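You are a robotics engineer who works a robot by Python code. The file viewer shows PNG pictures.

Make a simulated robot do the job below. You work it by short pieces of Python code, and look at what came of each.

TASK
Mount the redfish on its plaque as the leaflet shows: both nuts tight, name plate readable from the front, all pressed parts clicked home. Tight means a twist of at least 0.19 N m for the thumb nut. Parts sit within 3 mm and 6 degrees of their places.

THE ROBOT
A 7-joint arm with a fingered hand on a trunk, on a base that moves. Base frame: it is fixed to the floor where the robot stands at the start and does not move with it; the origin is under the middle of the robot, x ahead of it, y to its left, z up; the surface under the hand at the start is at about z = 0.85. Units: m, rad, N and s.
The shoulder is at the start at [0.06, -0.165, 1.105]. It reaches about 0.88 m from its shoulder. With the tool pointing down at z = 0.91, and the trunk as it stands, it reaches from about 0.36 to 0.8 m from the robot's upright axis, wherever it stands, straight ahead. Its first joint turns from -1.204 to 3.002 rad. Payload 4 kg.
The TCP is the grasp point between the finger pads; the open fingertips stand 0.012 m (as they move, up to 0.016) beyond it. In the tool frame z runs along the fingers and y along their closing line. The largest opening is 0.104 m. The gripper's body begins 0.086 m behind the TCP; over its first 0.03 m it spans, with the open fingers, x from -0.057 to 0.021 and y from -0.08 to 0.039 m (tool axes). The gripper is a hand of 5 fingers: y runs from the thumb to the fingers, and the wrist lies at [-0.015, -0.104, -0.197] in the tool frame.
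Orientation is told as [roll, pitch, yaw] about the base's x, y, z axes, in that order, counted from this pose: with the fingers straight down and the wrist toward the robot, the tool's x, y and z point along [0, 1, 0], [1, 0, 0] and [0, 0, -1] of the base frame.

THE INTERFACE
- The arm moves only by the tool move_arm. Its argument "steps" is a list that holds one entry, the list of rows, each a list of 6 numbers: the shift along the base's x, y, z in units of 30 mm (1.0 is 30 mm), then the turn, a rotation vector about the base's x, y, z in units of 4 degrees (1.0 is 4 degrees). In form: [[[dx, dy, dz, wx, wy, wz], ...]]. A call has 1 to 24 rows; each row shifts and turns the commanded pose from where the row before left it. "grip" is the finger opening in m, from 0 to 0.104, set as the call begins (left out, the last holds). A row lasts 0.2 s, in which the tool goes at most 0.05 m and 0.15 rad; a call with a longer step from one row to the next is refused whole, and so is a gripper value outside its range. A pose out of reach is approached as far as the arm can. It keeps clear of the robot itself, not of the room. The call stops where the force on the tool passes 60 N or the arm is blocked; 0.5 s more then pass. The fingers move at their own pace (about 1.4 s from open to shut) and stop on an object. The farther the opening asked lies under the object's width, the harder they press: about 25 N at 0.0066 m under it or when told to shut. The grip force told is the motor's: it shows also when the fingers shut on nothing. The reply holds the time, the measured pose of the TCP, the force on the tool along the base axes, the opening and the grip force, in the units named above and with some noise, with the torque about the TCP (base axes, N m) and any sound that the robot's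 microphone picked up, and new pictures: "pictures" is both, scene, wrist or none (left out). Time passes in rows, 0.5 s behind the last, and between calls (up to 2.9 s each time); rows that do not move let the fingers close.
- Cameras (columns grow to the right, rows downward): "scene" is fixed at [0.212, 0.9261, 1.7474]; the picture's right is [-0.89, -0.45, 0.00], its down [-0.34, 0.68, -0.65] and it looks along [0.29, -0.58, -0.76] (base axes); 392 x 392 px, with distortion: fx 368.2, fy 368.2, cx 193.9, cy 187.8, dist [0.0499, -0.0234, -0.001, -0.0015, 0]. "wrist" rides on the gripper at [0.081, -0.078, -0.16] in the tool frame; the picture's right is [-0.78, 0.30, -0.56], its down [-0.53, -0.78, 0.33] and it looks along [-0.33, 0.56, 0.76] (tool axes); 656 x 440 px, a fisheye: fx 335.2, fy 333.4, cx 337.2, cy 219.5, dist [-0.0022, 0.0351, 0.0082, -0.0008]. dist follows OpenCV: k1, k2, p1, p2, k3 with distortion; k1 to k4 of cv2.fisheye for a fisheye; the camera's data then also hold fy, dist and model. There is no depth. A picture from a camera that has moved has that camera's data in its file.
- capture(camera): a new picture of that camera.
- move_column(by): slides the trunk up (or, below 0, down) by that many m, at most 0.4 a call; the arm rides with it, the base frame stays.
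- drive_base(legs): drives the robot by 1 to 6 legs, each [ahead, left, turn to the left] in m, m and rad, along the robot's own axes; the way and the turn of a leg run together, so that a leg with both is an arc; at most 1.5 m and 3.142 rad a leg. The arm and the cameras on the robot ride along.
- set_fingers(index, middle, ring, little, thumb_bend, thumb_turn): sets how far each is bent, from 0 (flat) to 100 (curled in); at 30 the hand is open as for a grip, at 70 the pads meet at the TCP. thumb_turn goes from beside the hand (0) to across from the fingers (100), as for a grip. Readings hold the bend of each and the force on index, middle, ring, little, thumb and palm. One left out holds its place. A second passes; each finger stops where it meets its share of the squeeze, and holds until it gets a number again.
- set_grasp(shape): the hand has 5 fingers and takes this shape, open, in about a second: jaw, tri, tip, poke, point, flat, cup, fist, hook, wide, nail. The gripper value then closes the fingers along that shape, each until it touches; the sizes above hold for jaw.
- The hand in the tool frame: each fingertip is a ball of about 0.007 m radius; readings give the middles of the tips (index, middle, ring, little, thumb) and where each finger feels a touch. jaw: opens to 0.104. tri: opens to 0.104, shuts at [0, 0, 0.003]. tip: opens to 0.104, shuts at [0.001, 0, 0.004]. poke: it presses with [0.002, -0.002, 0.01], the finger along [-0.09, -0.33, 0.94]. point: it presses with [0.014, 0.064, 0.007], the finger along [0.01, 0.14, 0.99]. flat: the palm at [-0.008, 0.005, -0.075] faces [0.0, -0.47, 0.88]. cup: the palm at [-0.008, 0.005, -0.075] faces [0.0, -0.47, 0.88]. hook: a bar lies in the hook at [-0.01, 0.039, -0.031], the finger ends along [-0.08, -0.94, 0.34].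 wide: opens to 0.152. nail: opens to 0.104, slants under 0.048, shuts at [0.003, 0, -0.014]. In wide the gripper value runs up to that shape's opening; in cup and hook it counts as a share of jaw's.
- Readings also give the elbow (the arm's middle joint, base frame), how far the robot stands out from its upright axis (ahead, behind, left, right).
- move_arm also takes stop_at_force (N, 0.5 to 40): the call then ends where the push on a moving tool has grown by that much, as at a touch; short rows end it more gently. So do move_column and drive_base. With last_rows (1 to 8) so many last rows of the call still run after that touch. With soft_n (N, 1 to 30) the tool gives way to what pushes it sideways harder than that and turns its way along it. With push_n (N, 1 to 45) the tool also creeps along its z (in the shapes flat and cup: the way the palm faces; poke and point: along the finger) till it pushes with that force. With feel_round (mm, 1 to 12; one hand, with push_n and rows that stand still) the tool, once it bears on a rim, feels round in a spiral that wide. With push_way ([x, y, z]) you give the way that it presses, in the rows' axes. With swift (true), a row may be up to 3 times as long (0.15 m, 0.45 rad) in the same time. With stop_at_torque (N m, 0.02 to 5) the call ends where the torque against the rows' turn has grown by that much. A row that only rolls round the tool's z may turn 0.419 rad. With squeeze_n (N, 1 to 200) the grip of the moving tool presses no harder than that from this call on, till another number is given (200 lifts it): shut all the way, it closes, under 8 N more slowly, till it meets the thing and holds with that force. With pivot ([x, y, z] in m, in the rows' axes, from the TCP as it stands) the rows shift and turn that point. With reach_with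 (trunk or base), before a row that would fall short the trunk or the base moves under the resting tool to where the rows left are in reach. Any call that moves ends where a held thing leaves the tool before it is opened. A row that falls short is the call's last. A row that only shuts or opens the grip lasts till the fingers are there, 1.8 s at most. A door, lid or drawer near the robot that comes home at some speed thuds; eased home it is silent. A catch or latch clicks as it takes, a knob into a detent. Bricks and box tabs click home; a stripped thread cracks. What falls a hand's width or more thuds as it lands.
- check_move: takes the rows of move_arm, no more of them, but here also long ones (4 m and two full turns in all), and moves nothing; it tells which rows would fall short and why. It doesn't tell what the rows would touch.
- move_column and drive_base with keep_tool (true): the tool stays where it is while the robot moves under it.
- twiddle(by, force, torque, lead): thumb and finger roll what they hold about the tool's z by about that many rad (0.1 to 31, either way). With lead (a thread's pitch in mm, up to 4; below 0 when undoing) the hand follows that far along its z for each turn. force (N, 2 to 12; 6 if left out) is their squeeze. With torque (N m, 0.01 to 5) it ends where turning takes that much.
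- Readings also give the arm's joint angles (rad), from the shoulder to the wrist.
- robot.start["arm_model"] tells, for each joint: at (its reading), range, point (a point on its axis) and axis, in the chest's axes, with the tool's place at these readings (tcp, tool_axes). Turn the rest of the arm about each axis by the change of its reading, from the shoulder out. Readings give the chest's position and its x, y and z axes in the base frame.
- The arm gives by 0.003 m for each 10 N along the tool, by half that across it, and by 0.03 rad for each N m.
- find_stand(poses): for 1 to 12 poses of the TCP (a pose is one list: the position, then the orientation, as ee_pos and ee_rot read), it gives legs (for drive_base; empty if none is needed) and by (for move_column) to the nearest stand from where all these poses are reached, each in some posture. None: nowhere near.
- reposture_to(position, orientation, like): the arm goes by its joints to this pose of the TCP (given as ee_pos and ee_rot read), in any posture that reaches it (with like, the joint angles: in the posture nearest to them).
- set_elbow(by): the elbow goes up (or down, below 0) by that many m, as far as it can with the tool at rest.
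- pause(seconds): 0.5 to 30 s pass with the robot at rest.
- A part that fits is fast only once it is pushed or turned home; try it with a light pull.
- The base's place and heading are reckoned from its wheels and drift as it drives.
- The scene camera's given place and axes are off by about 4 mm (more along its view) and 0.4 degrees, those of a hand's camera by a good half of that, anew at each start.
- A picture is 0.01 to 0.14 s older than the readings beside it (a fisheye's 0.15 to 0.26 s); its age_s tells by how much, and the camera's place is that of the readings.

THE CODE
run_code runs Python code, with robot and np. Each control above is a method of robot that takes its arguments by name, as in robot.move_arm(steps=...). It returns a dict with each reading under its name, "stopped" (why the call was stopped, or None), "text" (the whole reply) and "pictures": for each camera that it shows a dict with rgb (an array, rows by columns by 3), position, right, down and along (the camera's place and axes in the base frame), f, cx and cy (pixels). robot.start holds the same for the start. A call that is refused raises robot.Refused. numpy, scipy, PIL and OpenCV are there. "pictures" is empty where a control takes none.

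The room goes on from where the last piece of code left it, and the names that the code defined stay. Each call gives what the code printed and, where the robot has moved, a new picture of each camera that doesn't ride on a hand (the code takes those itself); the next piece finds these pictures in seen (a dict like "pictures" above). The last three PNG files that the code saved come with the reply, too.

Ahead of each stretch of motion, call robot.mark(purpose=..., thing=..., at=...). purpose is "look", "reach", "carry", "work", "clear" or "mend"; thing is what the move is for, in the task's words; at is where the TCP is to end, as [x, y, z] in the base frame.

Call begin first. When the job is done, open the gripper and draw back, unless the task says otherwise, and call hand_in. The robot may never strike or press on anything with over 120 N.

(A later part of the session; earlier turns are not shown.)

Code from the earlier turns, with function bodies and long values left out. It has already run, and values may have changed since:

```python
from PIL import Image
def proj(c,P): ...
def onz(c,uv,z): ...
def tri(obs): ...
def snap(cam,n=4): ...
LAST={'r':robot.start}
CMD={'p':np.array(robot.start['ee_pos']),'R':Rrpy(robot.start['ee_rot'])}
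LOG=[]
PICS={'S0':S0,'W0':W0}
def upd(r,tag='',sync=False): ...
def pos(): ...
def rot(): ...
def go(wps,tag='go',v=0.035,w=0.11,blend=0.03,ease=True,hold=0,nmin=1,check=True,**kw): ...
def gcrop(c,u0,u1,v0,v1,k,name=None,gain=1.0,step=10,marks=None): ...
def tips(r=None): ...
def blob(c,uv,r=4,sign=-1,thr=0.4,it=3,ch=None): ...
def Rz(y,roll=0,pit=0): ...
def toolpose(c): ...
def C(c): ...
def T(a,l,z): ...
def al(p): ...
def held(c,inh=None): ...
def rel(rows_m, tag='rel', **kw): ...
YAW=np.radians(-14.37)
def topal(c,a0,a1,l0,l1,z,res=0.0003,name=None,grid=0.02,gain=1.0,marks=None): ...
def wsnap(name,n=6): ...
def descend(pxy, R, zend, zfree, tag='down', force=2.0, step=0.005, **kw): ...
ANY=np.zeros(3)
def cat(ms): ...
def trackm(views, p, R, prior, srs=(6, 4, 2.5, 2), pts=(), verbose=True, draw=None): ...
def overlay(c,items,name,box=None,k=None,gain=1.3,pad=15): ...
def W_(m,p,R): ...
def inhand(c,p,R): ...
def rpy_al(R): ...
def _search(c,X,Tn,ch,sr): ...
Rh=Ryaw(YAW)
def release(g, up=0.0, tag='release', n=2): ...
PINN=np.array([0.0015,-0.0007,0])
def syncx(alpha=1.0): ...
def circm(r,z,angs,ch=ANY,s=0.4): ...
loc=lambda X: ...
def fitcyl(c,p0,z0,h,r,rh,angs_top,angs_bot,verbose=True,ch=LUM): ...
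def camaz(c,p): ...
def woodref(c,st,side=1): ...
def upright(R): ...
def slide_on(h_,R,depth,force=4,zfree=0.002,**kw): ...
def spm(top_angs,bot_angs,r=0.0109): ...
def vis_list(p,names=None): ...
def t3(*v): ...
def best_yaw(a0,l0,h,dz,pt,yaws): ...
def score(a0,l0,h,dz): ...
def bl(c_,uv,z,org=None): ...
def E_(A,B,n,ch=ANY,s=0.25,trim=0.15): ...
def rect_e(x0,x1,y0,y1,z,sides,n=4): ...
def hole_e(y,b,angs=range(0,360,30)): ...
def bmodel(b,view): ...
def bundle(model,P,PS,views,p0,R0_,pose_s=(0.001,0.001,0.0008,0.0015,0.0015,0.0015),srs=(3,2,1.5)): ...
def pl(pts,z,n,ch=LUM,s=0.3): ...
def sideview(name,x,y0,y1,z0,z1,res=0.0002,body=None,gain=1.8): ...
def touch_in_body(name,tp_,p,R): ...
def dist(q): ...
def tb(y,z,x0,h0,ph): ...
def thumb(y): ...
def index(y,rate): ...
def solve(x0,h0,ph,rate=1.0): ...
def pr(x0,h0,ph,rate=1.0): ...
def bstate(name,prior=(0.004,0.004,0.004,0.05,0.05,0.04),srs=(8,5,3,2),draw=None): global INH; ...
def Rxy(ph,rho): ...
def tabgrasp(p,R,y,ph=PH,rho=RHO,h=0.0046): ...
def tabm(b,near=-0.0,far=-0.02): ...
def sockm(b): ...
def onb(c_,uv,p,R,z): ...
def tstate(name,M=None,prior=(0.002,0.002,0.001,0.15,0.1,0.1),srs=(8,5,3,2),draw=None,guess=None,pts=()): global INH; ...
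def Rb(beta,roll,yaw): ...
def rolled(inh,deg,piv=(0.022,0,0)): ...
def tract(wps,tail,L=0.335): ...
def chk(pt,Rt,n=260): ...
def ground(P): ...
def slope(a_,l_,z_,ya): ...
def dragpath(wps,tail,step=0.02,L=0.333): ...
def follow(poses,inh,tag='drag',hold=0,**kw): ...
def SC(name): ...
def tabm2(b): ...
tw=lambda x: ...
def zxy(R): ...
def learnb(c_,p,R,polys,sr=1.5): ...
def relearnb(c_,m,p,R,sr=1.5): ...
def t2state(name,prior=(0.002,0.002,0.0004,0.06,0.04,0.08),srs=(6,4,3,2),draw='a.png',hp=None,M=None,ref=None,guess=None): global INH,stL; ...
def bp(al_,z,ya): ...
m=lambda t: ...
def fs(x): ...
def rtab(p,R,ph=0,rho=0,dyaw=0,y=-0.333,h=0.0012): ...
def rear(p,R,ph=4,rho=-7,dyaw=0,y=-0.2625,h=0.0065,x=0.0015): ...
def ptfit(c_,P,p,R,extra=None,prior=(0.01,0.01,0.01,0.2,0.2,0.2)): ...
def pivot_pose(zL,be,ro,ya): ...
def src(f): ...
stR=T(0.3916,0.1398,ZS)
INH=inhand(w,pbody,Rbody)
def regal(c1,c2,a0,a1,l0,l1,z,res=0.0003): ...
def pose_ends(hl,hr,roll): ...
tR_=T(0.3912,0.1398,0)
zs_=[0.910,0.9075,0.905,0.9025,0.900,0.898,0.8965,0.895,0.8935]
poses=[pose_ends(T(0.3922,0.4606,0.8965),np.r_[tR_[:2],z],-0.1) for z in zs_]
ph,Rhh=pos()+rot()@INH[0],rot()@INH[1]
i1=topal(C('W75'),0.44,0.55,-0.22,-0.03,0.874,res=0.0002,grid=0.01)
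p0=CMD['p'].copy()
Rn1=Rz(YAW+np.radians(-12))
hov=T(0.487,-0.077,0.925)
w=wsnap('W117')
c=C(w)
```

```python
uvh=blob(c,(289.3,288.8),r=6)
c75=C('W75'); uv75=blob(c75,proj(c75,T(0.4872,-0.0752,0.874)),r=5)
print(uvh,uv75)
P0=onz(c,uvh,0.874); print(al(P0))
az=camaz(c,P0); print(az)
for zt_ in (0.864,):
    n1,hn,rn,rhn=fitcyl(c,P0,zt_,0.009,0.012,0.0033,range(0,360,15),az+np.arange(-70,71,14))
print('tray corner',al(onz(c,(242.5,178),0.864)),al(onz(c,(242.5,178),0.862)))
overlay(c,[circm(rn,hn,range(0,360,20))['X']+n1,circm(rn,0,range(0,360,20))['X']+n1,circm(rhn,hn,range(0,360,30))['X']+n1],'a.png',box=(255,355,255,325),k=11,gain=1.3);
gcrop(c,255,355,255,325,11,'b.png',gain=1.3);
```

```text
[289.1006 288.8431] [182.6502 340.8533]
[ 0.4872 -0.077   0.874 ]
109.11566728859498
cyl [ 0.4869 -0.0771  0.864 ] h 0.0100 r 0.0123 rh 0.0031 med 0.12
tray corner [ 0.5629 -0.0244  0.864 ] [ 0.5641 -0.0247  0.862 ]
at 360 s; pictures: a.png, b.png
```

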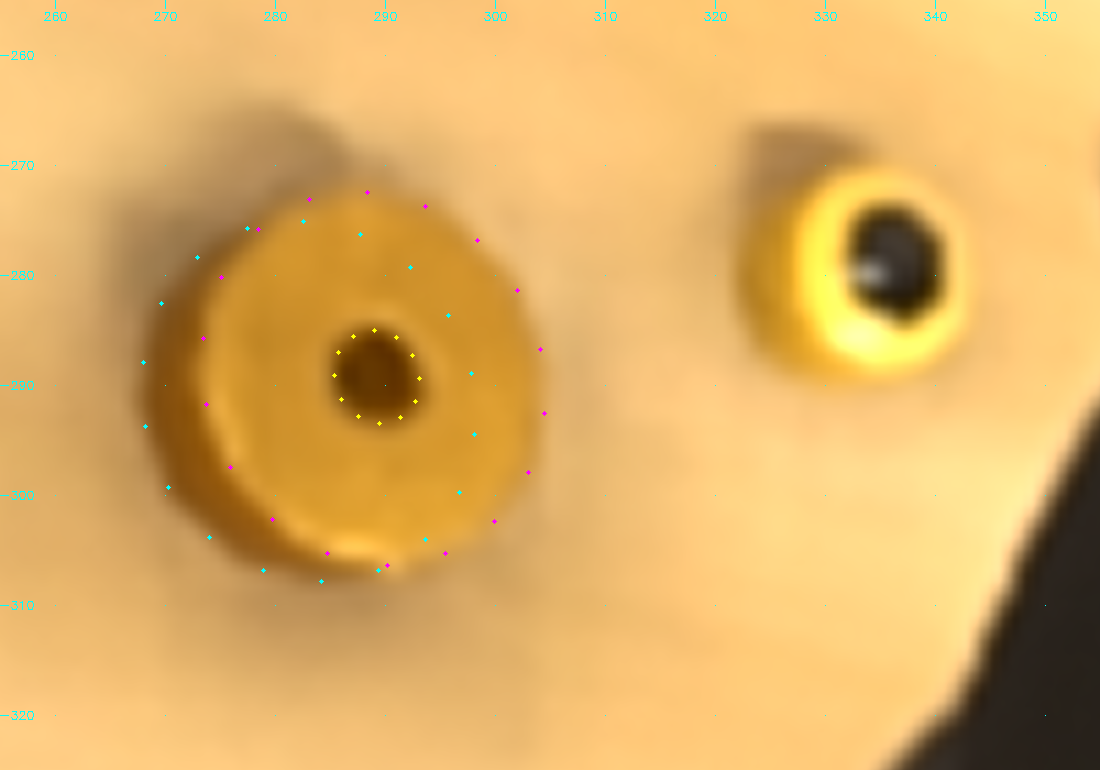

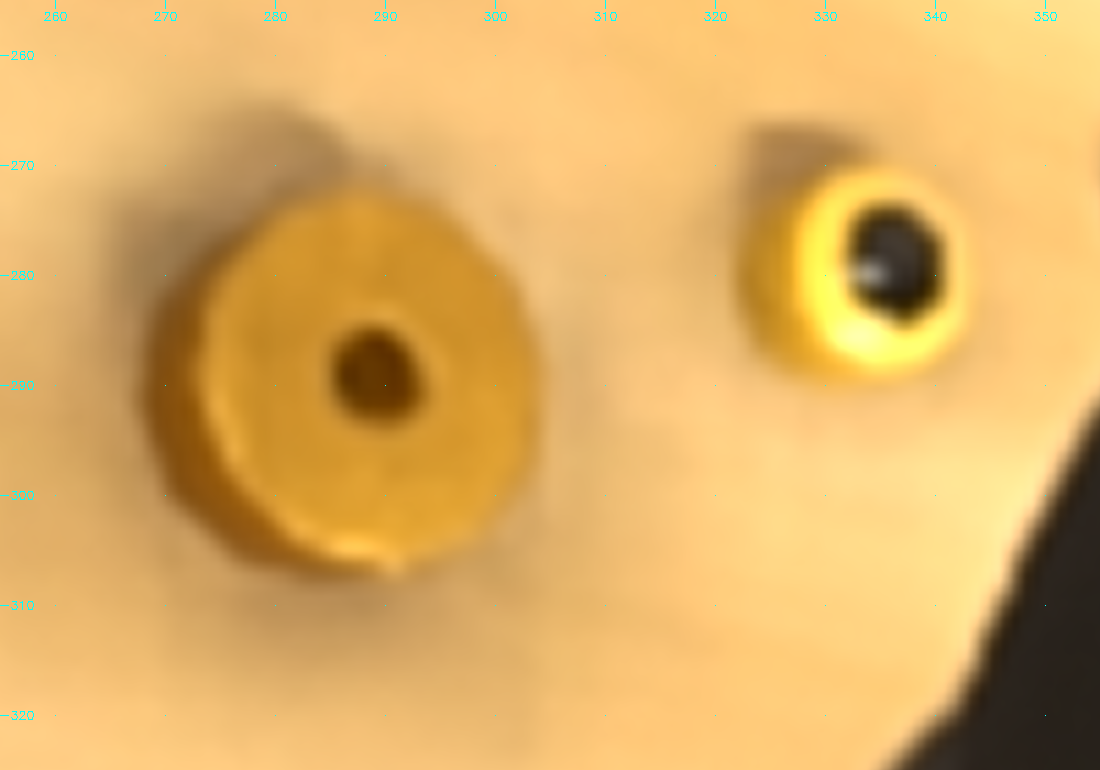

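```python
for tag,r_ in LOG:
    if r_.get('shape') in('tip','nail') and 0.015<r_['gripper_width']<0.04:
        print(tag,r_['t'],r_['shape'],r_['gripper_width'],r_['finger_force'],np.round(r_['ee_pos'][2],4),r_['fingertips'][0],r_['fingertips'][4],[t for t in r_.get('touch',[]) if t is not None] if r_.get('touch') is not None else '')
def polyphase(c,p,z,r):
    an=np.arange(0,360,3.); m=circm(r,z,an,ch=ANY)
    e,nr,ok=_search(c,m['X']+p,m['T'],m['ch'],2)[:3]
    Q=onz(c,e,p[2]+z)-p; rr=np.hypot(Q[:,0],Q[:,1]); A=np.radians(an)
    X=np.c_[np.ones(len(A)),np.cos(A),np.sin(A),np.cos(2*A),np.sin(2*A),np.cos(12*A),np.sin(12*A)]
    co=np.linalg.lstsq(X[ok],rr[ok],rcond=None)[0]; ph=np.degrees(np.arctan2(co[6],co[5]))/12
    print('amp %.2f mm, vertex at base az %.1f, table az %.1f'%(1e3*np.hypot(co[5],co[6]),ph%30,(ph-np.degrees(YAW))%30)); return ph
polyphase(c,n1,hn,rn); polyphase(c75,np.r_[onz(c75,uv75,0.874)[:2],0.864],hn,rn)
```

```text
go 63.8 tip 0.0359 0.1 0.9123 [-0.0001, 0.0237, 0.0041] [0.0009, -0.0254, 0.0021] 
down 66.6 tip 0.03 0.1 0.8753 [0.0001, 0.0222, 0.0039] [0.0001, -0.022, 0.0024] [[0.0023, 0.0238, 0.0118], [0.0024, -0.0267, 0.012]]
open 91.7 tip 0.0249 0.1 0.8819 [0.0, 0.0197, 0.0039] [-0.0001, -0.0212, 0.0024] 
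over 93.1 tip 0.0268 0.0 0.8964 [-0.0005, 0.0251, 0.0054] [-0.0001, -0.0212, 0.0024] [[-0.0039, 0.026, 0.0107]]
press 95.5 tip 0.0232 0.0 0.892 [-0.0004, 0.0186, 0.0038] [-0.0001, -0.0212, 0.0024] [[-0.0037, 0.0185, 0.011]]
off 97.7 tip 0.0277 0.0 0.9001 [-0.0001, 0.0209, 0.004] [0.0, -0.0224, 0.0022] 
down 99.1 tip 0.0277 0.0 0.8833 [-0.0001, 0.0209, 0.004] [0.0, -0.0224, 0.0022] [[0.0027, 0.0231, 0.0114]]
open 104.0 tip 0.0286 0.0 0.8823 [-0.0004, 0.0232, 0.0063] [0.0, -0.0228, 0.0025] 
go 109.0 tip 0.0286 0.0 0.9041 [-0.0004, 0.0232, 0.0063] [0.0, -0.0228, 0.0025] 
down 111.5 tip 0.0326 0.0 0.8754 [0.0002, 0.0227, 0.0039] [0.0, -0.0228, 0.0025] 
release 122.6 tip 0.0316 0.0 0.8844 [0.0001, 0.0231, 0.0046] [-0.0002, -0.0242, 0.0035] 
go 127.2 tip 0.0308 0.0 0.9049 [0.0001, 0.0231, 0.0046] [-0.0002, -0.0242, 0.0035] 
down 129.6 tip 0.0311 0.1 0.8751 [0.0001, 0.0231, 0.0046] [-0.0002, -0.0242, 0.0035] [[0.0028, 0.0255, 0.0119]]
release 140.7 tip 0.0185 0.1 0.883 [0.0006, 0.0175, 0.0033] [-0.0001, -0.0207, 0.003] 
lift 142.2 tip 0.0307 0.0 0.9346 [0.0001, 0.0224, 0.004] [0.0003, -0.0236, 0.0034] 
pinch 153.2 nail 0.0232 5.7 0.8584 [0.0017, 0.0185, -0.0148] [0.002, -0.0206, -0.0149] [[0.0014, 0.0128, -0.0101], [0.0008, -0.0143, -0.0119]]
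lift 154.7 nail 0.0227 5.7 0.8924 [0.0018, 0.0181, -0.0123] [0.002, -0.0206, -0.0149] [[0.0001, 0.0128, -0.012], [0.0009, -0.0152, -0.0133]]
go 158.6 nail 0.0229 7.1 0.8989 [0.0024, 0.0184, -0.0147] [0.0021, -0.0205, -0.0151] [[0.0, 0.0132, -0.012], [0.0011, -0.0154, -0.0125]]
align 159.9 nail 0.0229 6.5 0.876 [0.0024, 0.0184, -0.0147] [0.0021, -0.0205, -0.0151] [[-0.0002, 0.013, -0.0107], [-0.0004, -0.0147, -0.0116]]
align 160.8 nail 0.0229 6.0 0.8738 [0.0024, 0.0184, -0.0147] [0.0021, -0.0205, -0.0151] [[-0.0001, 0.013, -0.0111], [0.0001, -0.0147, -0.0119]]
insert 162.8 nail 0.0237 6.4 0.8699 [0.0024, 0.0184, -0.0147] [0.0021, -0.0205, -0.0151] [[0.0016, 0.0131, -0.013], [0.0029, -0.0146, -0.015]]
ease 164.5 nail 0.0231 9.2 0.8703 [0.0024, 0.0184, -0.0147] [0.0021, -0.0205, -0.0151] [[0.0013, 0.0149, -0.0127], [0.0021, -0.0145, -0.0146]]
feel 169.3 nail 0.022 15.2 0.8633 [0.0044, 0.0178, -0.0139] [0.0032, -0.0198, -0.0147] [[0.0021, 0.0123, -0.011], [0.0029, -0.0147, -0.0138]]
release 171.1 nail 0.0354 0.0 0.8649 [0.002, 0.025, -0.0134] [0.0022, -0.0281, -0.0151] 
up 172.1 nail 0.0354 0.1 0.8827 [0.002, 0.025, -0.0134] [0.0022, -0.0281, -0.0151] 
pinch 185.6 nail 0.0319 7.5 0.857 [0.0017, 0.0233, -0.0135] [0.0007, -0.0255, -0.015] [[0.002, 0.0176, -0.0105], [0.0033, -0.0201, -0.0093]]
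lift 187.1 nail 0.0316 6.6 0.9005 [0.0017, 0.0233, -0.0135] [0.0002, -0.0257, -0.0134] [[0.0027, 0.0178, -0.0114], [0.0026, -0.0197, -0.0098]]
go 190.6 nail 0.0316 7.1 0.9032 [0.0022, 0.0219, -0.0137] [0.0002, -0.0257, -0.0134] [[0.0027, 0.0179, -0.011], [0.0027, -0.0203, -0.0096]]
align 192.0 nail 0.0315 7.2 0.8756 [0.0022, 0.0219, -0.0137] [0.0002, -0.0257, -0.0134] [[0.0018, 0.0179, -0.0107], [0.0029, -0.0207, -0.0091]]
insert 194.4 nail 0.0308 13.7 0.8624 [0.002, 0.022, -0.0132] [0.0013, -0.0244, -0.0138] [[0.0022, 0.0188, -0.009], [0.0033, -0.0197, -0.009]]
pinch 204.0 nail 0.0329 7.0 0.8573 [0.0019, 0.0232, -0.0139] [0.0023, -0.0252, -0.0152] [[0.0034, 0.0194, -0.0114], [0.0033, -0.0184, -0.0117]]
lift 205.1 nail 0.0326 6.9 0.8759 [0.0019, 0.0232, -0.0139] [0.0023, -0.0252, -0.0152] [[0.0022, 0.0199, -0.0124], [0.0026, -0.0193, -0.0106]]
go 208.0 nail 0.0326 7.4 0.9055 [0.0019, 0.0232, -0.0139] [0.0023, -0.0252, -0.0152] [[0.0017, 0.0194, -0.0127], [0.0033, -0.0188, -0.0117]]
align 209.4 nail 0.0326 7.0 0.8738 [0.0019, 0.0232, -0.0139] [0.0023, -0.0252, -0.0152] [[0.0017, 0.0185, -0.0121], [0.0026, -0.019, -0.0111]]
insert 211.9 nail 0.0317 13.0 0.8643 [0.0019, 0.0223, -0.0143] [0.0023, -0.0252, -0.0152] [[0.0018, 0.0183, -0.0099], [0.0031, -0.0201, -0.0099]]
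grip 299.6 tip 0.0339 8.7 0.873 [0.0003, 0.0243, 0.0038] [-0.001, -0.0228, 0.0036] [[0.0001, 0.0205, 0.0009], [-0.0002, -0.0197, 0.005]]
test lift 301.4 tip 0.0327 19.7 0.8859 [0.0005, 0.0213, 0.0027] [0.0001, -0.0217, 0.0026] [[0.0003, 0.0203, 0.0], [0.0008, -0.0172, 0.0041]]
pause 302.9 tip 0.0292 20.4 0.8863 [0.002, 0.0184, 0.0023] [0.0003, -0.0178, 0.0019] [[0.0016, 0.023, -0.0089], [0.0015, -0.013, 0.0019]]
raise 305.8 tip 0.017 18.1 0.9362 [0.0013, 0.0104, 0.002] [0.0027, -0.0114, 0.0008] [[0.0008, 0.0064, -0.0015], [-0.0087, 0.0178, -0.025], [0.0014, -0.0065, 0.0002]]
drag 312.0 tip 0.0153 17.9 0.9601 [0.003, 0.0104, 0.002] [-0.0002, -0.0103, 0.0013] [[0.0031, 0.0215, -0.026], [-0.0092, 0.0177, -0.0253], [-0.0005, -0.0063, -0.0006]]
slide 323.6 tip 0.0157 4.8 0.9211 [0.0005, 0.0128, 0.0031] [-0.0007, -0.0108, 0.0025] [[0.0007, 0.0222, -0.0259], [-0.0109, 0.0189, -0.0249], [0.0011, -0.0054, 0.0019]]
let go 332.2 tip 0.0175 0.2 0.9135 [0.0006, 0.0153, 0.0038] [0.0011, -0.0151, 0.0033] 
amp 0.09 mm, vertex at base az 4.3, table az 18.7
amp 0.11 mm, vertex at base az 2.8, table az 17.2
at 360 s; pictures: none, as the robot has not moved
```

```python
print(PINN)
Rn1=Rz(YAW+np.radians(-27))
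tgt=n1-Rn1@np.r_[PINN[:2],0]
robot.mark(purpose="reach",thing="thumb nut",at=[float(tgt[0]),float(tgt[1]),0.858])
r=upd(robot.set_grasp(shape='nail'),'nail')
syncx(0.5)
r=go([(np.r_[tgt[:2],0.882],Rn1)],tag='go',v=0.012,w=0.06,grip=0.036,hold=2)
w=wsnap('W118'); c=C(w)
n1b,hn,rn,rhn=fitcyl(c,n1,0.864,0.010,0.0123,0.0031,range(0,360,15),camaz(c,n1)+np.arange(-70,71,14))
tp_=tips(); print(LAST['r']['fingertips'],al(tp_[[0,4]]),al((tp_[0]+tp_[4])/2))
tp,tR=toolpose(w); print('nut in tool',tR.T@(n1b-tp))
overlay(c,[circm(rn,hn,range(0,360,20))['X']+n1b],'a.png',box=(230,400,210,350),k=6,gain=1.3);
```

```text
[ 0.0015 -0.0007  0.    ]
nail t=360.6 pos [0.4507, -0.1965, 0.9235] rot [0.001, 0.005, -0.462] F [-0.1, -0.3, 0.3] M [0.01, 0.01, 0.04] w 0.0956 gf 0.1 ff [0.0, 0.0, 0.0, 0.0, 0.1, 0.1] 
go t=362.8 pos [0.4525, -0.1954, 0.8822] rot [0.004, -0.001, -0.721] F [-0.5, 0.9, -0.6] M [0.02, -0.01, -0.01] w 0.035 gf 0.1 ff [0.0, 0.0, 0.0, 0.0, 0.1, 0.1] 
   | mean force: [-0.17, 0.1, 0.04] | joints allow a turn about the tool's z of: [2.967, -0.349]
   err [0.4 1.7 0.2] [ 0.13 -0.19  0.06]
cyl [ 0.487  -0.0761  0.864 ] h 0.0100 r 0.0124 rh 0.0032 med 0.21
[[0.0013, 0.0237, -0.0137], [-0.0085, -0.0039, -0.0478], [-0.0248, -0.0074, -0.0551], [-0.0356, -0.0072, -0.0616], [0.0009, -0.0254, -0.0151]] [[ 0.5085 -0.0866  0.8959]
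 [ 0.4646 -0.0647  0.8973]] [ 0.4865 -0.0757  0.8966]
nut in tool [0.0015 0.0004 0.0185]
at 363 s; pictures: scene, a.png
```

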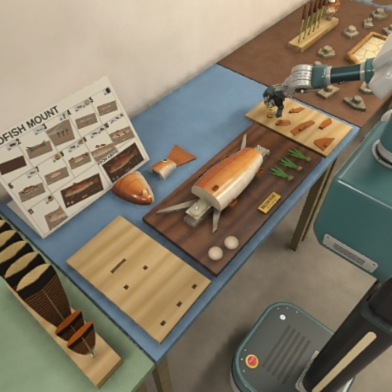

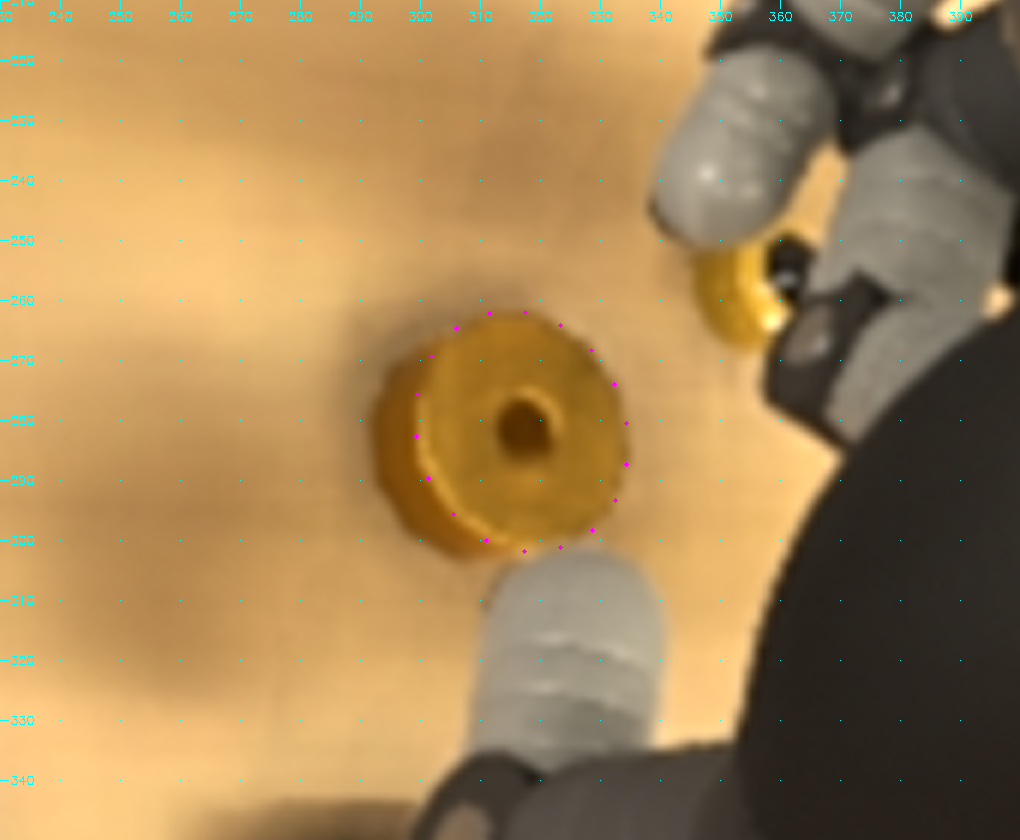

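```python
syncx(1.0)
tgt=CMD['p']+CMD['R']@np.array([0,0.0009,0])
r=descend(tgt,Rn1,0.854,0.874,force=2.0,step=0.004)
print(r['touch'])
```

```text
down t=364.6 pos [0.4534, -0.1988, 0.8646] rot [-0.007, -0.002, -0.72] F [0.9, -0.8, 0.1] M [0.05, 0.04, 0.06] w 0.035 gf 0.1 ff [0.0, 0.0, 0.0, 0.0, 0.9, 0.0] STOP:stopped in row 6: the force on the tool changed by as much as was asked; the commanded pose now lies on the row's line, as far along as the tool got
   | touch: [-, -, -, -, [-0.0007, -0.0494, -0.0117]] | joints allow a turn about the tool's z of: [2.793, -0.349] | stopped in row 6: the force on the tool changed by as much as was asked; the commanded pose now lies on the row's line, as far along as the tool got
[None, None, None, None, [-0.0007, -0.0494, -0.0117]]
at 365 s; pictures: scene
```

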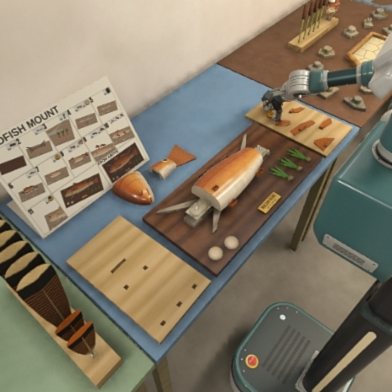

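```python
w=wsnap('W119'); c=C(w); PICS['S119']=snap('scene',6)
gcrop(c,150,450,150,440,3.5,'a.png',gain=1.3,step=20)
Image.fromarray(sideview('W119',0.002,-0.07,0.07,-0.07,0.01,res=0.00015,gain=2.2)).save('b.png')
i1=topal(C('W117'),0.38,0.54,-0.20,-0.02,0.876,res=0.0003); i2=topal(c,0.38,0.54,-0.20,-0.02,0.876,res=0.0003)
Image.fromarray(np.hstack([i1,i2])).save('c.png')
print(al(pos()+rot()@np.array(r['touch'][4])))
```

```text
[ 0.4442 -0.0583  0.8762]
at 365 s; pictures: a.png, b.png, c.png
```

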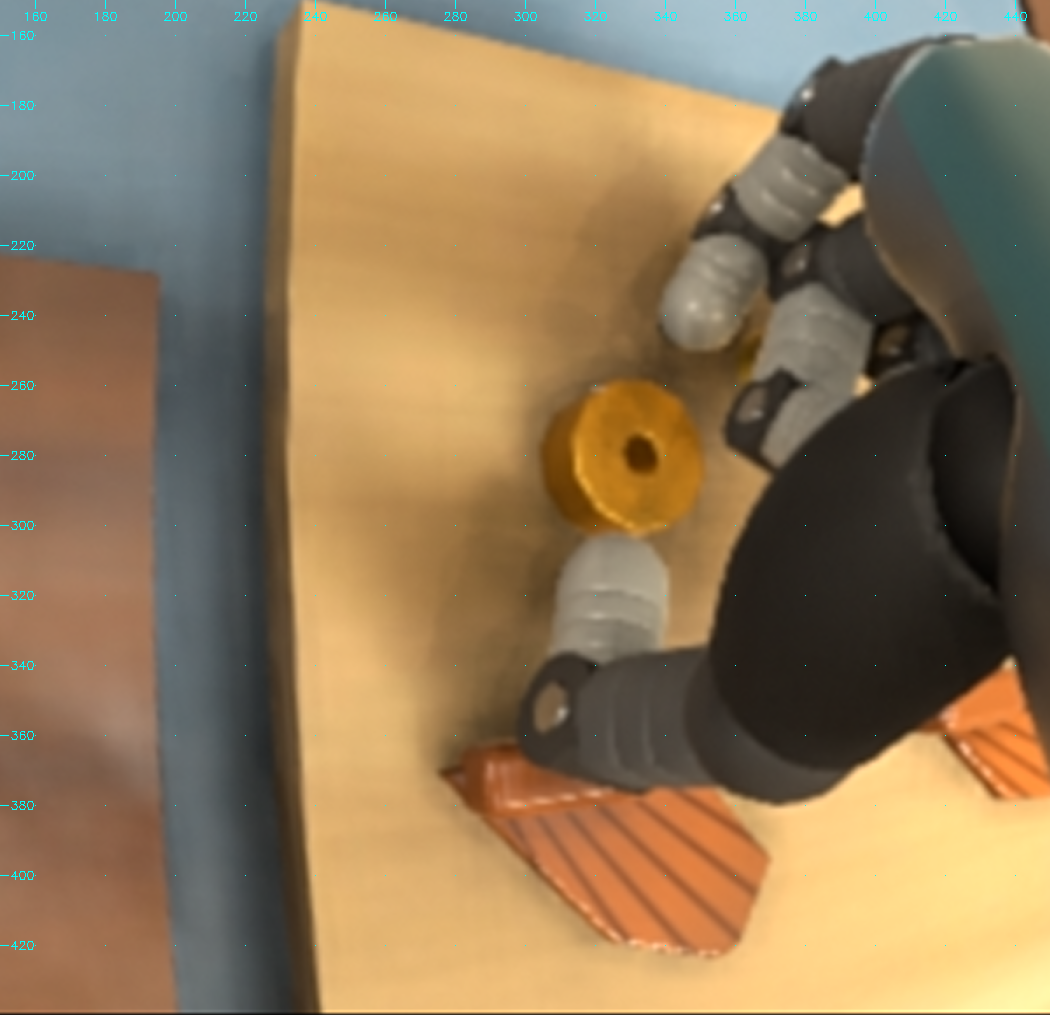

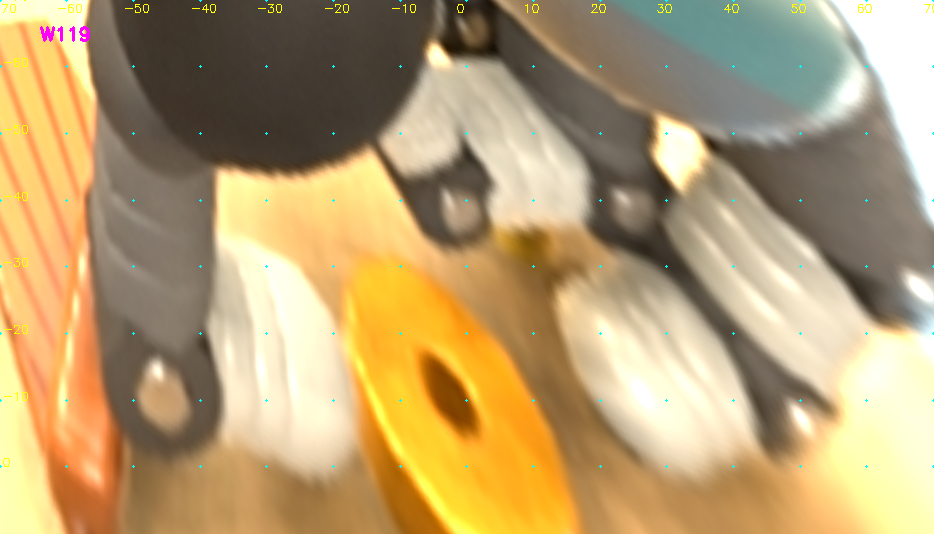

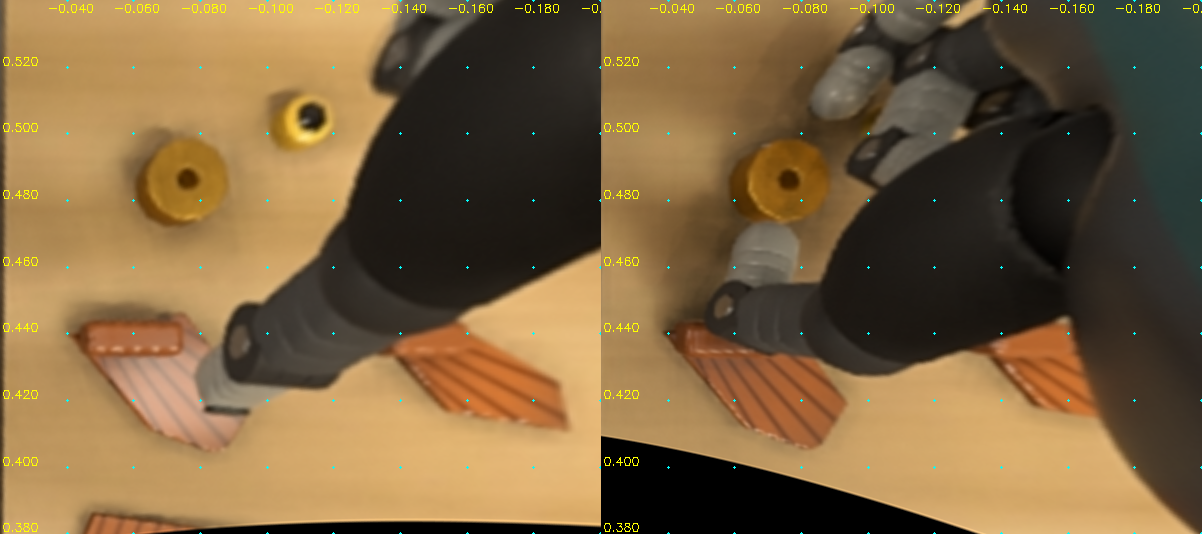

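```python
n1c,_,_,_=fitcyl(c,n1,0.864,0.010,0.0123,0.0031,range(0,360,15),camaz(c,n1)+np.arange(-70,71,14))
n1m=(n1+n1b+n1c)/3; print(al(n1m))
Rn1=Rz(YAW+np.radians(-105))
tgt=n1m-Rn1@np.r_[PINN[:2],0]
robot.mark(purpose="mend",thing="thumb nut",at=[float(tgt[0]),float(tgt[1]),0.858])
syncx(1.0); p0=CMD['p'].copy()
r=go([(p0+[0,0,0.008],None),(np.r_[tgt[:2],0.873],Rn1)],tag='turn',v=0.01,w=0.13,blend=0.002,hold=2)
w=wsnap('W120'); c=C(w)
n1d,hn,rn,rhn=fitcyl(c,n1m,0.864,0.010,0.0123,0.0031,range(0,360,15),camaz(c,n1)+np.arange(-70,71,14))
tp,tR=toolpose(w); print('nut in tool',tR.T@(n1d-tp))
overlay(c,[circm(rn,hn,range(0,360,20))['X']+n1d],'a.png',box=(150,450,150,440),k=3.5,gain=1.3);
```

```text
cyl [ 0.4865 -0.0775  0.864 ] h 0.0102 r 0.0124 rh 0.0031 med 0.19
[ 0.4868 -0.0769  0.864 ]
turn t=367.6 pos [0.4517, -0.1936, 0.873] rot [-0.001, 0.0, -2.079] F [-0.3, -0.3, 0.3] M [-0.03, 0.0, 0.0] w 0.0354 gf 0.1 ff [0.0, 0.1, 0.1, 0.0, 0.0, 0.1] 
   | mean force: [0.19, 0.19, -0.29] | joints allow a turn about the tool's z of: [1.571, -1.745]
   err [0.9 1.6 0. ] [0.03 0.05 0.25]
cyl [ 0.4872 -0.0752  0.864 ] h 0.0118 r 0.0119 rh 0.0036 med 0.29
nut in tool [0.002  0.     0.0094]
at 368 s; pictures: scene, a.png
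```

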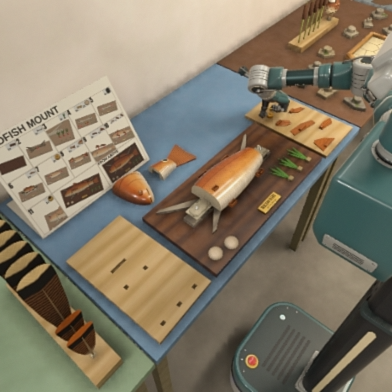

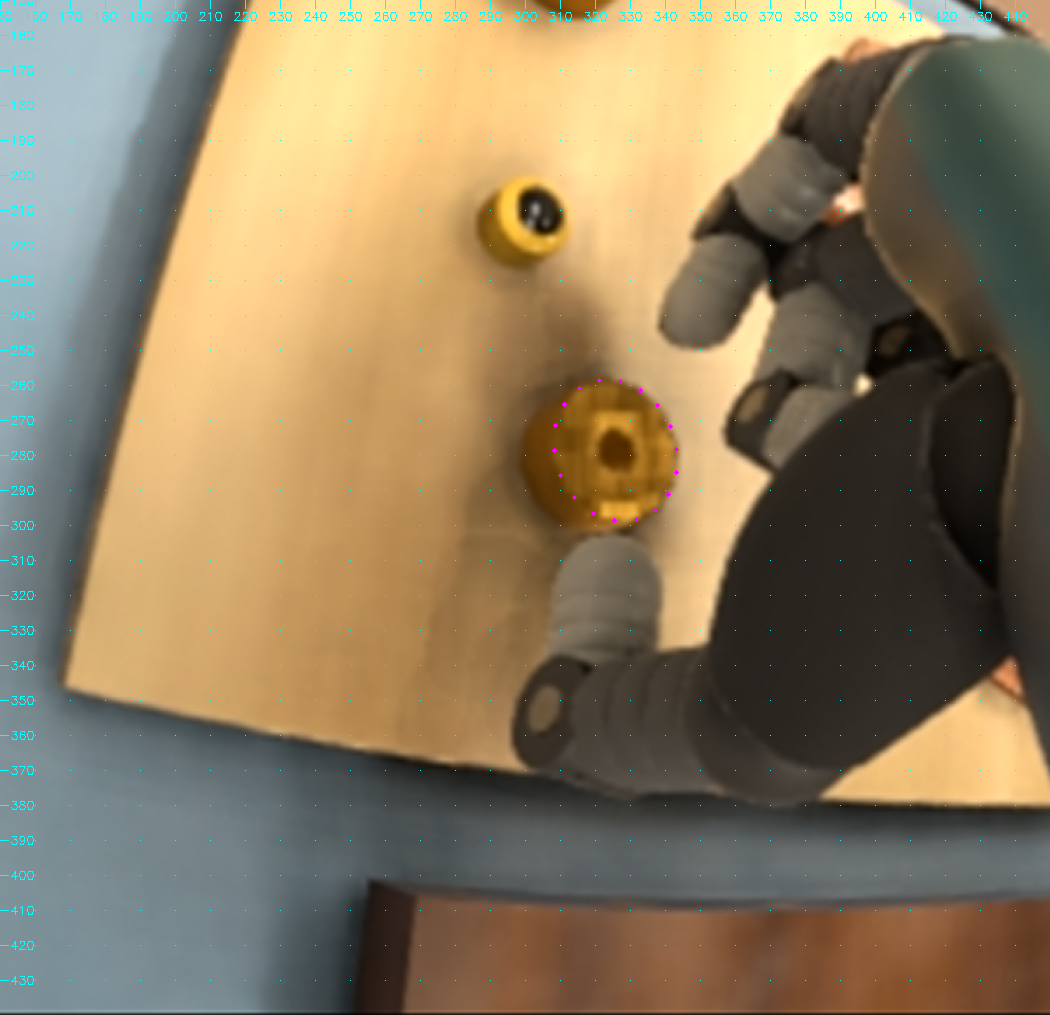

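```python
u20=blob(c,(326,278.5),r=7); u19=blob(C('W119'),(333,279.5),r=7)
print(tri([(c,u20),(C('W119'),u19),(C('W117'),uvh)]), al(onz(c,u20,0.874)))
q=tR.T@(onz(c,u20,0.874)-tp); print('in tool',q)
syncx(1.0)
tgt=CMD['p']+CMD['R']@np.r_[0.7*(q[:2]-PINN[:2]),0]
r=descend(tgt,Rn1,0.854,0.868,force=2.0,step=0.004)
if r['stopped'] and pos()[2]<0.861:
    r=rel([[0]*6],tag='pinch',grip=0.0,squeeze_n=8,push_n=2); print(r['fingertips'])
```

```text
(array([ 0.4526, -0.1953,  0.8746]), [array([ 0.3, -0.3]), array([-0.6, -0.4]), array([0.2, 0.2])]) [ 0.4868 -0.0768  0.874 ]
in tool [ 0.002   0.0017 -0.0006]
down t=369.6 pos [0.4527, -0.1961, 0.857] rot [0.003, -0.003, -2.087] F [-0.3, 0.2, -0.5] M [-0.01, 0.0, 0.0] w 0.0365 gf 0.1 ff [0.0, 0.0, 0.0, 0.0, 0.1, 0.0] STOP:stopped in row 6: the force on the tool changed by as much as was asked; the commanded pose now lies on the row's line, as far along as the tool got
   | joints allow a turn about the tool's z of: [1.396, -1.745] | stopped in row 6: the force on the tool changed by as much as was asked; the commanded pose now lies on the row's line, as far along as the tool got
pinch t=371.7 pos [0.4529, -0.1959, 0.8572] rot [0.003, -0.003, -2.087] F [0.4, 0.6, 5.4] M [-0.01, -0.06, -0.02] w 0.0176 gf 8.0 ff [11.5, 0.1, 0.0, 0.0, 9.8, 0.0] 
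   | touch: [[0.0012, 0.0107, -0.0097], -, -, -, [0.0002, -0.0116, -0.0103]] | joints allow a turn about the tool's z of: [1.396, -1.745]
[[0.0034, 0.0164, -0.0133], [-0.009, -0.0039, -0.056], [-0.0254, -0.0059, -0.0634], [-0.0359, -0.007, -0.0679], [0.0018, -0.0183, -0.0147]]
at 372 s; pictures: scene
```

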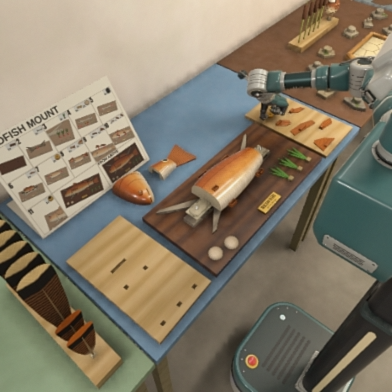

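```python
w=wsnap('W121'); c=C(w); i1=gcrop(c,280,390,220,340,5,gain=1.5)
over=T(0.3916,0.1398,0.925)
robot.mark(purpose="carry",thing="thumb nut",at=[float(x) for x in over])
r=rel([(0,0,0.004),(0,0,0.006),(0,0,0.008),(0,0,0.008)],tag='lift'); print(r['fingertips'])
w=wsnap('W122'); c=C(w); i2=gcrop(c,280,390,220,340,5,gain=1.5)
Image.fromarray(np.hstack([i1,i2])).save('a.png')
```

```text
lift t=372.9 pos [0.4523, -0.195, 0.8826] rot [0.003, -0.003, -2.085] F [0.6, -0.2, -1.2] M [0.01, 0.01, 0.01] w 0.0171 gf 8.3 ff [8.3, 0.1, 0.0, 0.1, 8.3, 0.0] 
   | touch: [[0.0012, 0.0107, -0.0104], -, -, -, [0.0014, -0.0121, -0.0124]] | joints allow a turn about the tool's z of: [1.571, -1.745]
[[0.0034, 0.0164, -0.0133], [-0.0087, -0.0033, -0.0588], [-0.0255, -0.0052, -0.0648], [-0.0371, -0.0055, -0.0704], [0.002, -0.0175, -0.0141]]
at 373 s; pictures: scene, a.png
```

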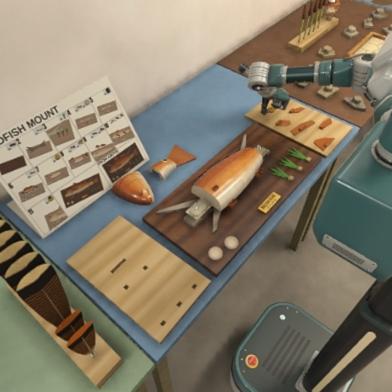

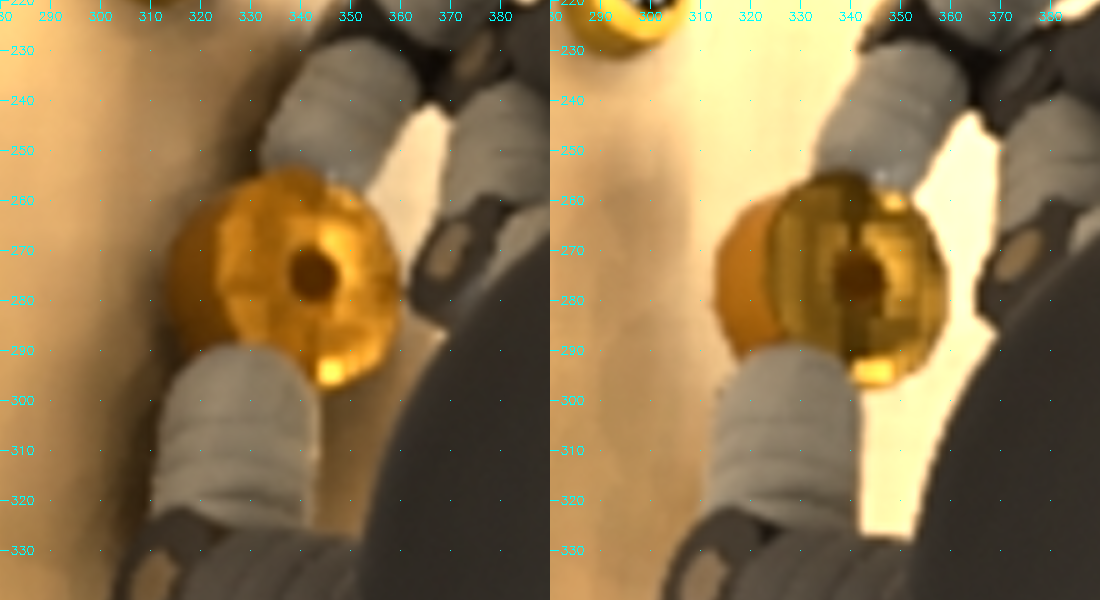

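```python
c21=C('W121'); u21=blob(c21,(342.5,275),r=7); u22=blob(c,(342,275.5),r=7); print(u21,u22)
HN=0.0102; RN=0.0123
P21=onz(c21,u21,0.864+HN)-[0,0,HN]; ip21=inhand(PICS['W121'],P21,Rh); print(ip21[0])
# nut frame = tool yaw, z up
def nutM(c_,p,R):
    azl=np.degrees(np.arctan2(*((R.T@(np.array(c_['position'])-p))[[1,0]])))
    return azl
tp,tR=toolpose(w)
Rnut=tR@np.array([[0,1,0],[1,0,0],[0,0,-1.]])   # x along tool y, y along tool x, z up
pn=tp+tR@ip21[0]
print('az',nutM(c,pn,Rnut))
NUTM=cat([circm(RN,HN,list(range(30,150,12))+list(range(222,335,12))),circm(RN,0,range(70,135,8)),circm(0.0032,HN,range(0,360,30))])
p_,R_=trackm([(c,NUTM)],pn,Rnut,(0.001,0.001,0.0005,0.05,0.05,0.001),srs=(3,2,1.5))
INH=inhand(w,p_,R_); INH0=INH; print(INH)
overlay(c,[W_(NUTM,p_,R_)],'a.png',box=(295,375,240,315),k=10,gain=1.5)
Rs1=Rz(YAW+np.radians(15))
hov=stR+[0,0,0.022]-Rs1@INH[0]
r=go([(np.r_[CMD['p'][:2],0.91],None),(T(0.44,0.03,0.95),Rz(YAW+np.radians(-45))),(hov,Rs1)],tag='carry',v=0.028,w=0.14,blend=0.02,hold=2)
w=wsnap('W123'); c=C(w); gcrop(c,150,450,150,440,3.5,'b.png',gain=1.3,step=20,marks=proj(c,np.array([stR,stR-[0,0,0.0155]])));
```

```text
[344.2535 274.0689] [344.4221 274.6899]
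[-0.0006  0.0009 -0.0063]
az 134.57733573972433
  fit [-1.3  1.  -0.3] [-0.6 -0.3  0. ] sd [0.4 0.3 0.4] [1.1 1.8 0.1] n 35/41 med 0.22 p90 0.61
(array([ 0.0004, -0.0003, -0.006 ]), array([[ 0.    ,  0.9999,  0.0105],
       [ 1.    ,  0.    , -0.0048],
       [-0.0048,  0.0105, -0.9999]]))
carry t=377.0 pos [0.4134, 0.0383, 0.9359] rot [-0.001, -0.008, 0.007] F [1.3, -0.2, -0.7] M [-0.03, -0.03, -0.02] w 0.017 gf 8.2 ff [8.3, 0.0, 0.0, 0.1, 8.2, 0.0] 
   | mean force: [0.14, 0.48, -0.41] | touch: [[0.0012, 0.0109, -0.0111], -, -, -, [0.0015, -0.0134, -0.0127]] | joints allow a turn about the tool's z of: [5.76, -0.349]
   err [-1.   0.5 -1.9] [-0.05 -0.46 -0.23]
at 377 s; pictures: scene, a.png, b.png
```

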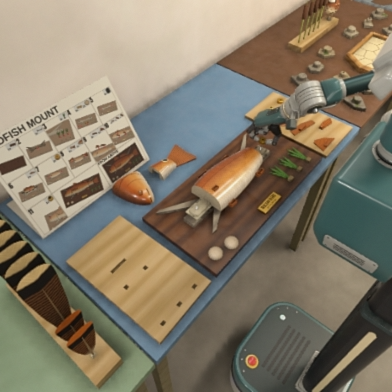

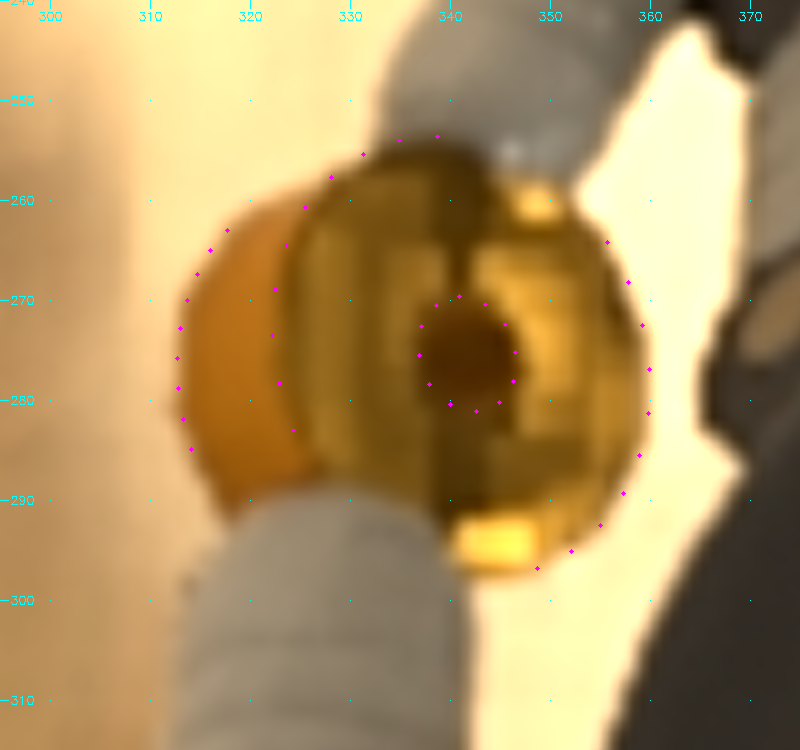

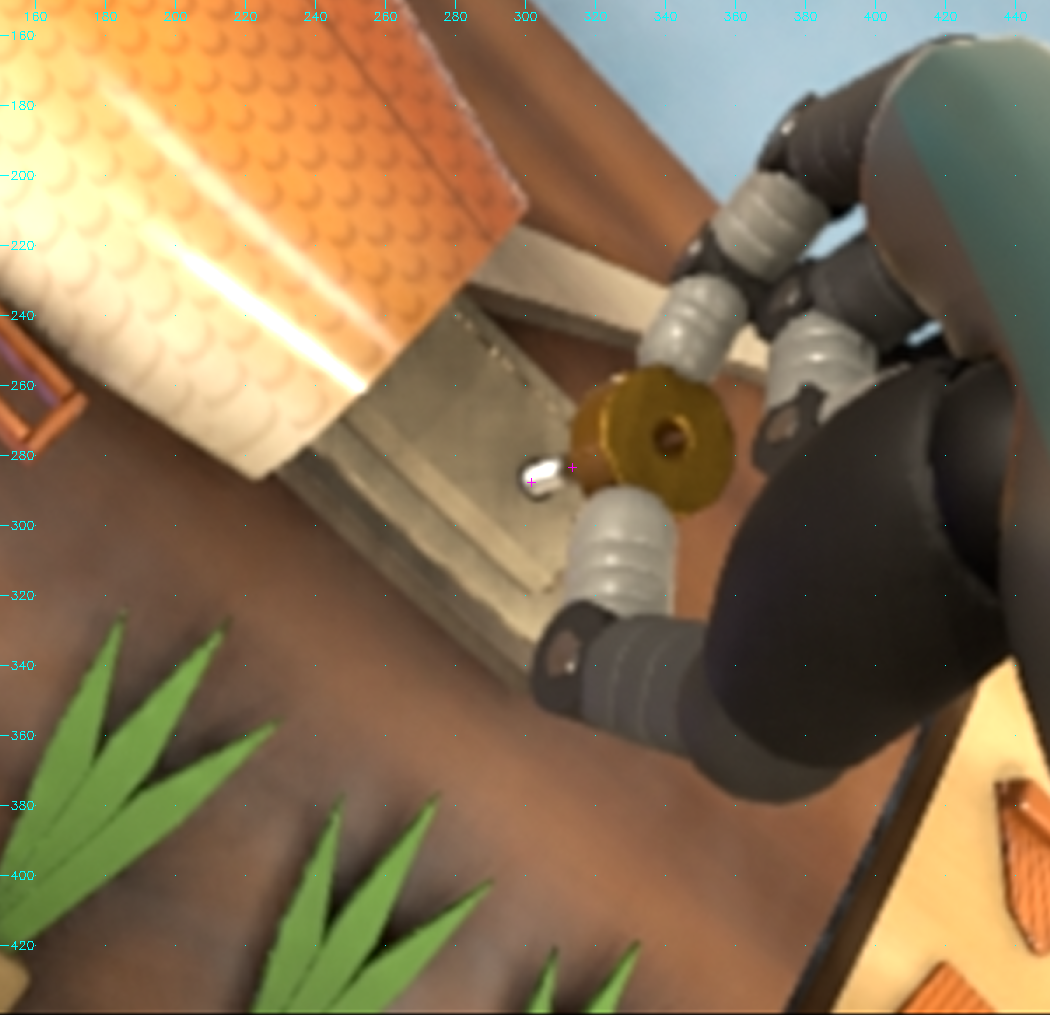

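```python
gcrop(c,285,365,250,315,13,'a.png',gain=1.3,step=5,marks=proj(c,np.array([stR,stR-[0,0,0.0155]])))
p_,R_=trackm([(c,NUTM)],*held(w,INH0),(0.001,0.001,0.0005,0.05,0.05,0.001),srs=(3,2,1.5)); print(al(p_),rpy_al(R_))
Image.fromarray(topal(c,0.34,0.44,0.10,0.20,0.9063,res=0.00012,grid=0.01,gain=1.4,marks=stR)).save('b.png')
```

```text
fit [-0.   0.  -0.1] [-0.4 -0.9 -0. ] sd [0.4 0.3 0.4] [1.3 1.7 0.1] n 36/41 med 0.24 p90 0.60
[0.3905 0.1391 0.9424] [-1.  -1.5 14.8]
at 377 s; pictures: a.png, b.png
```

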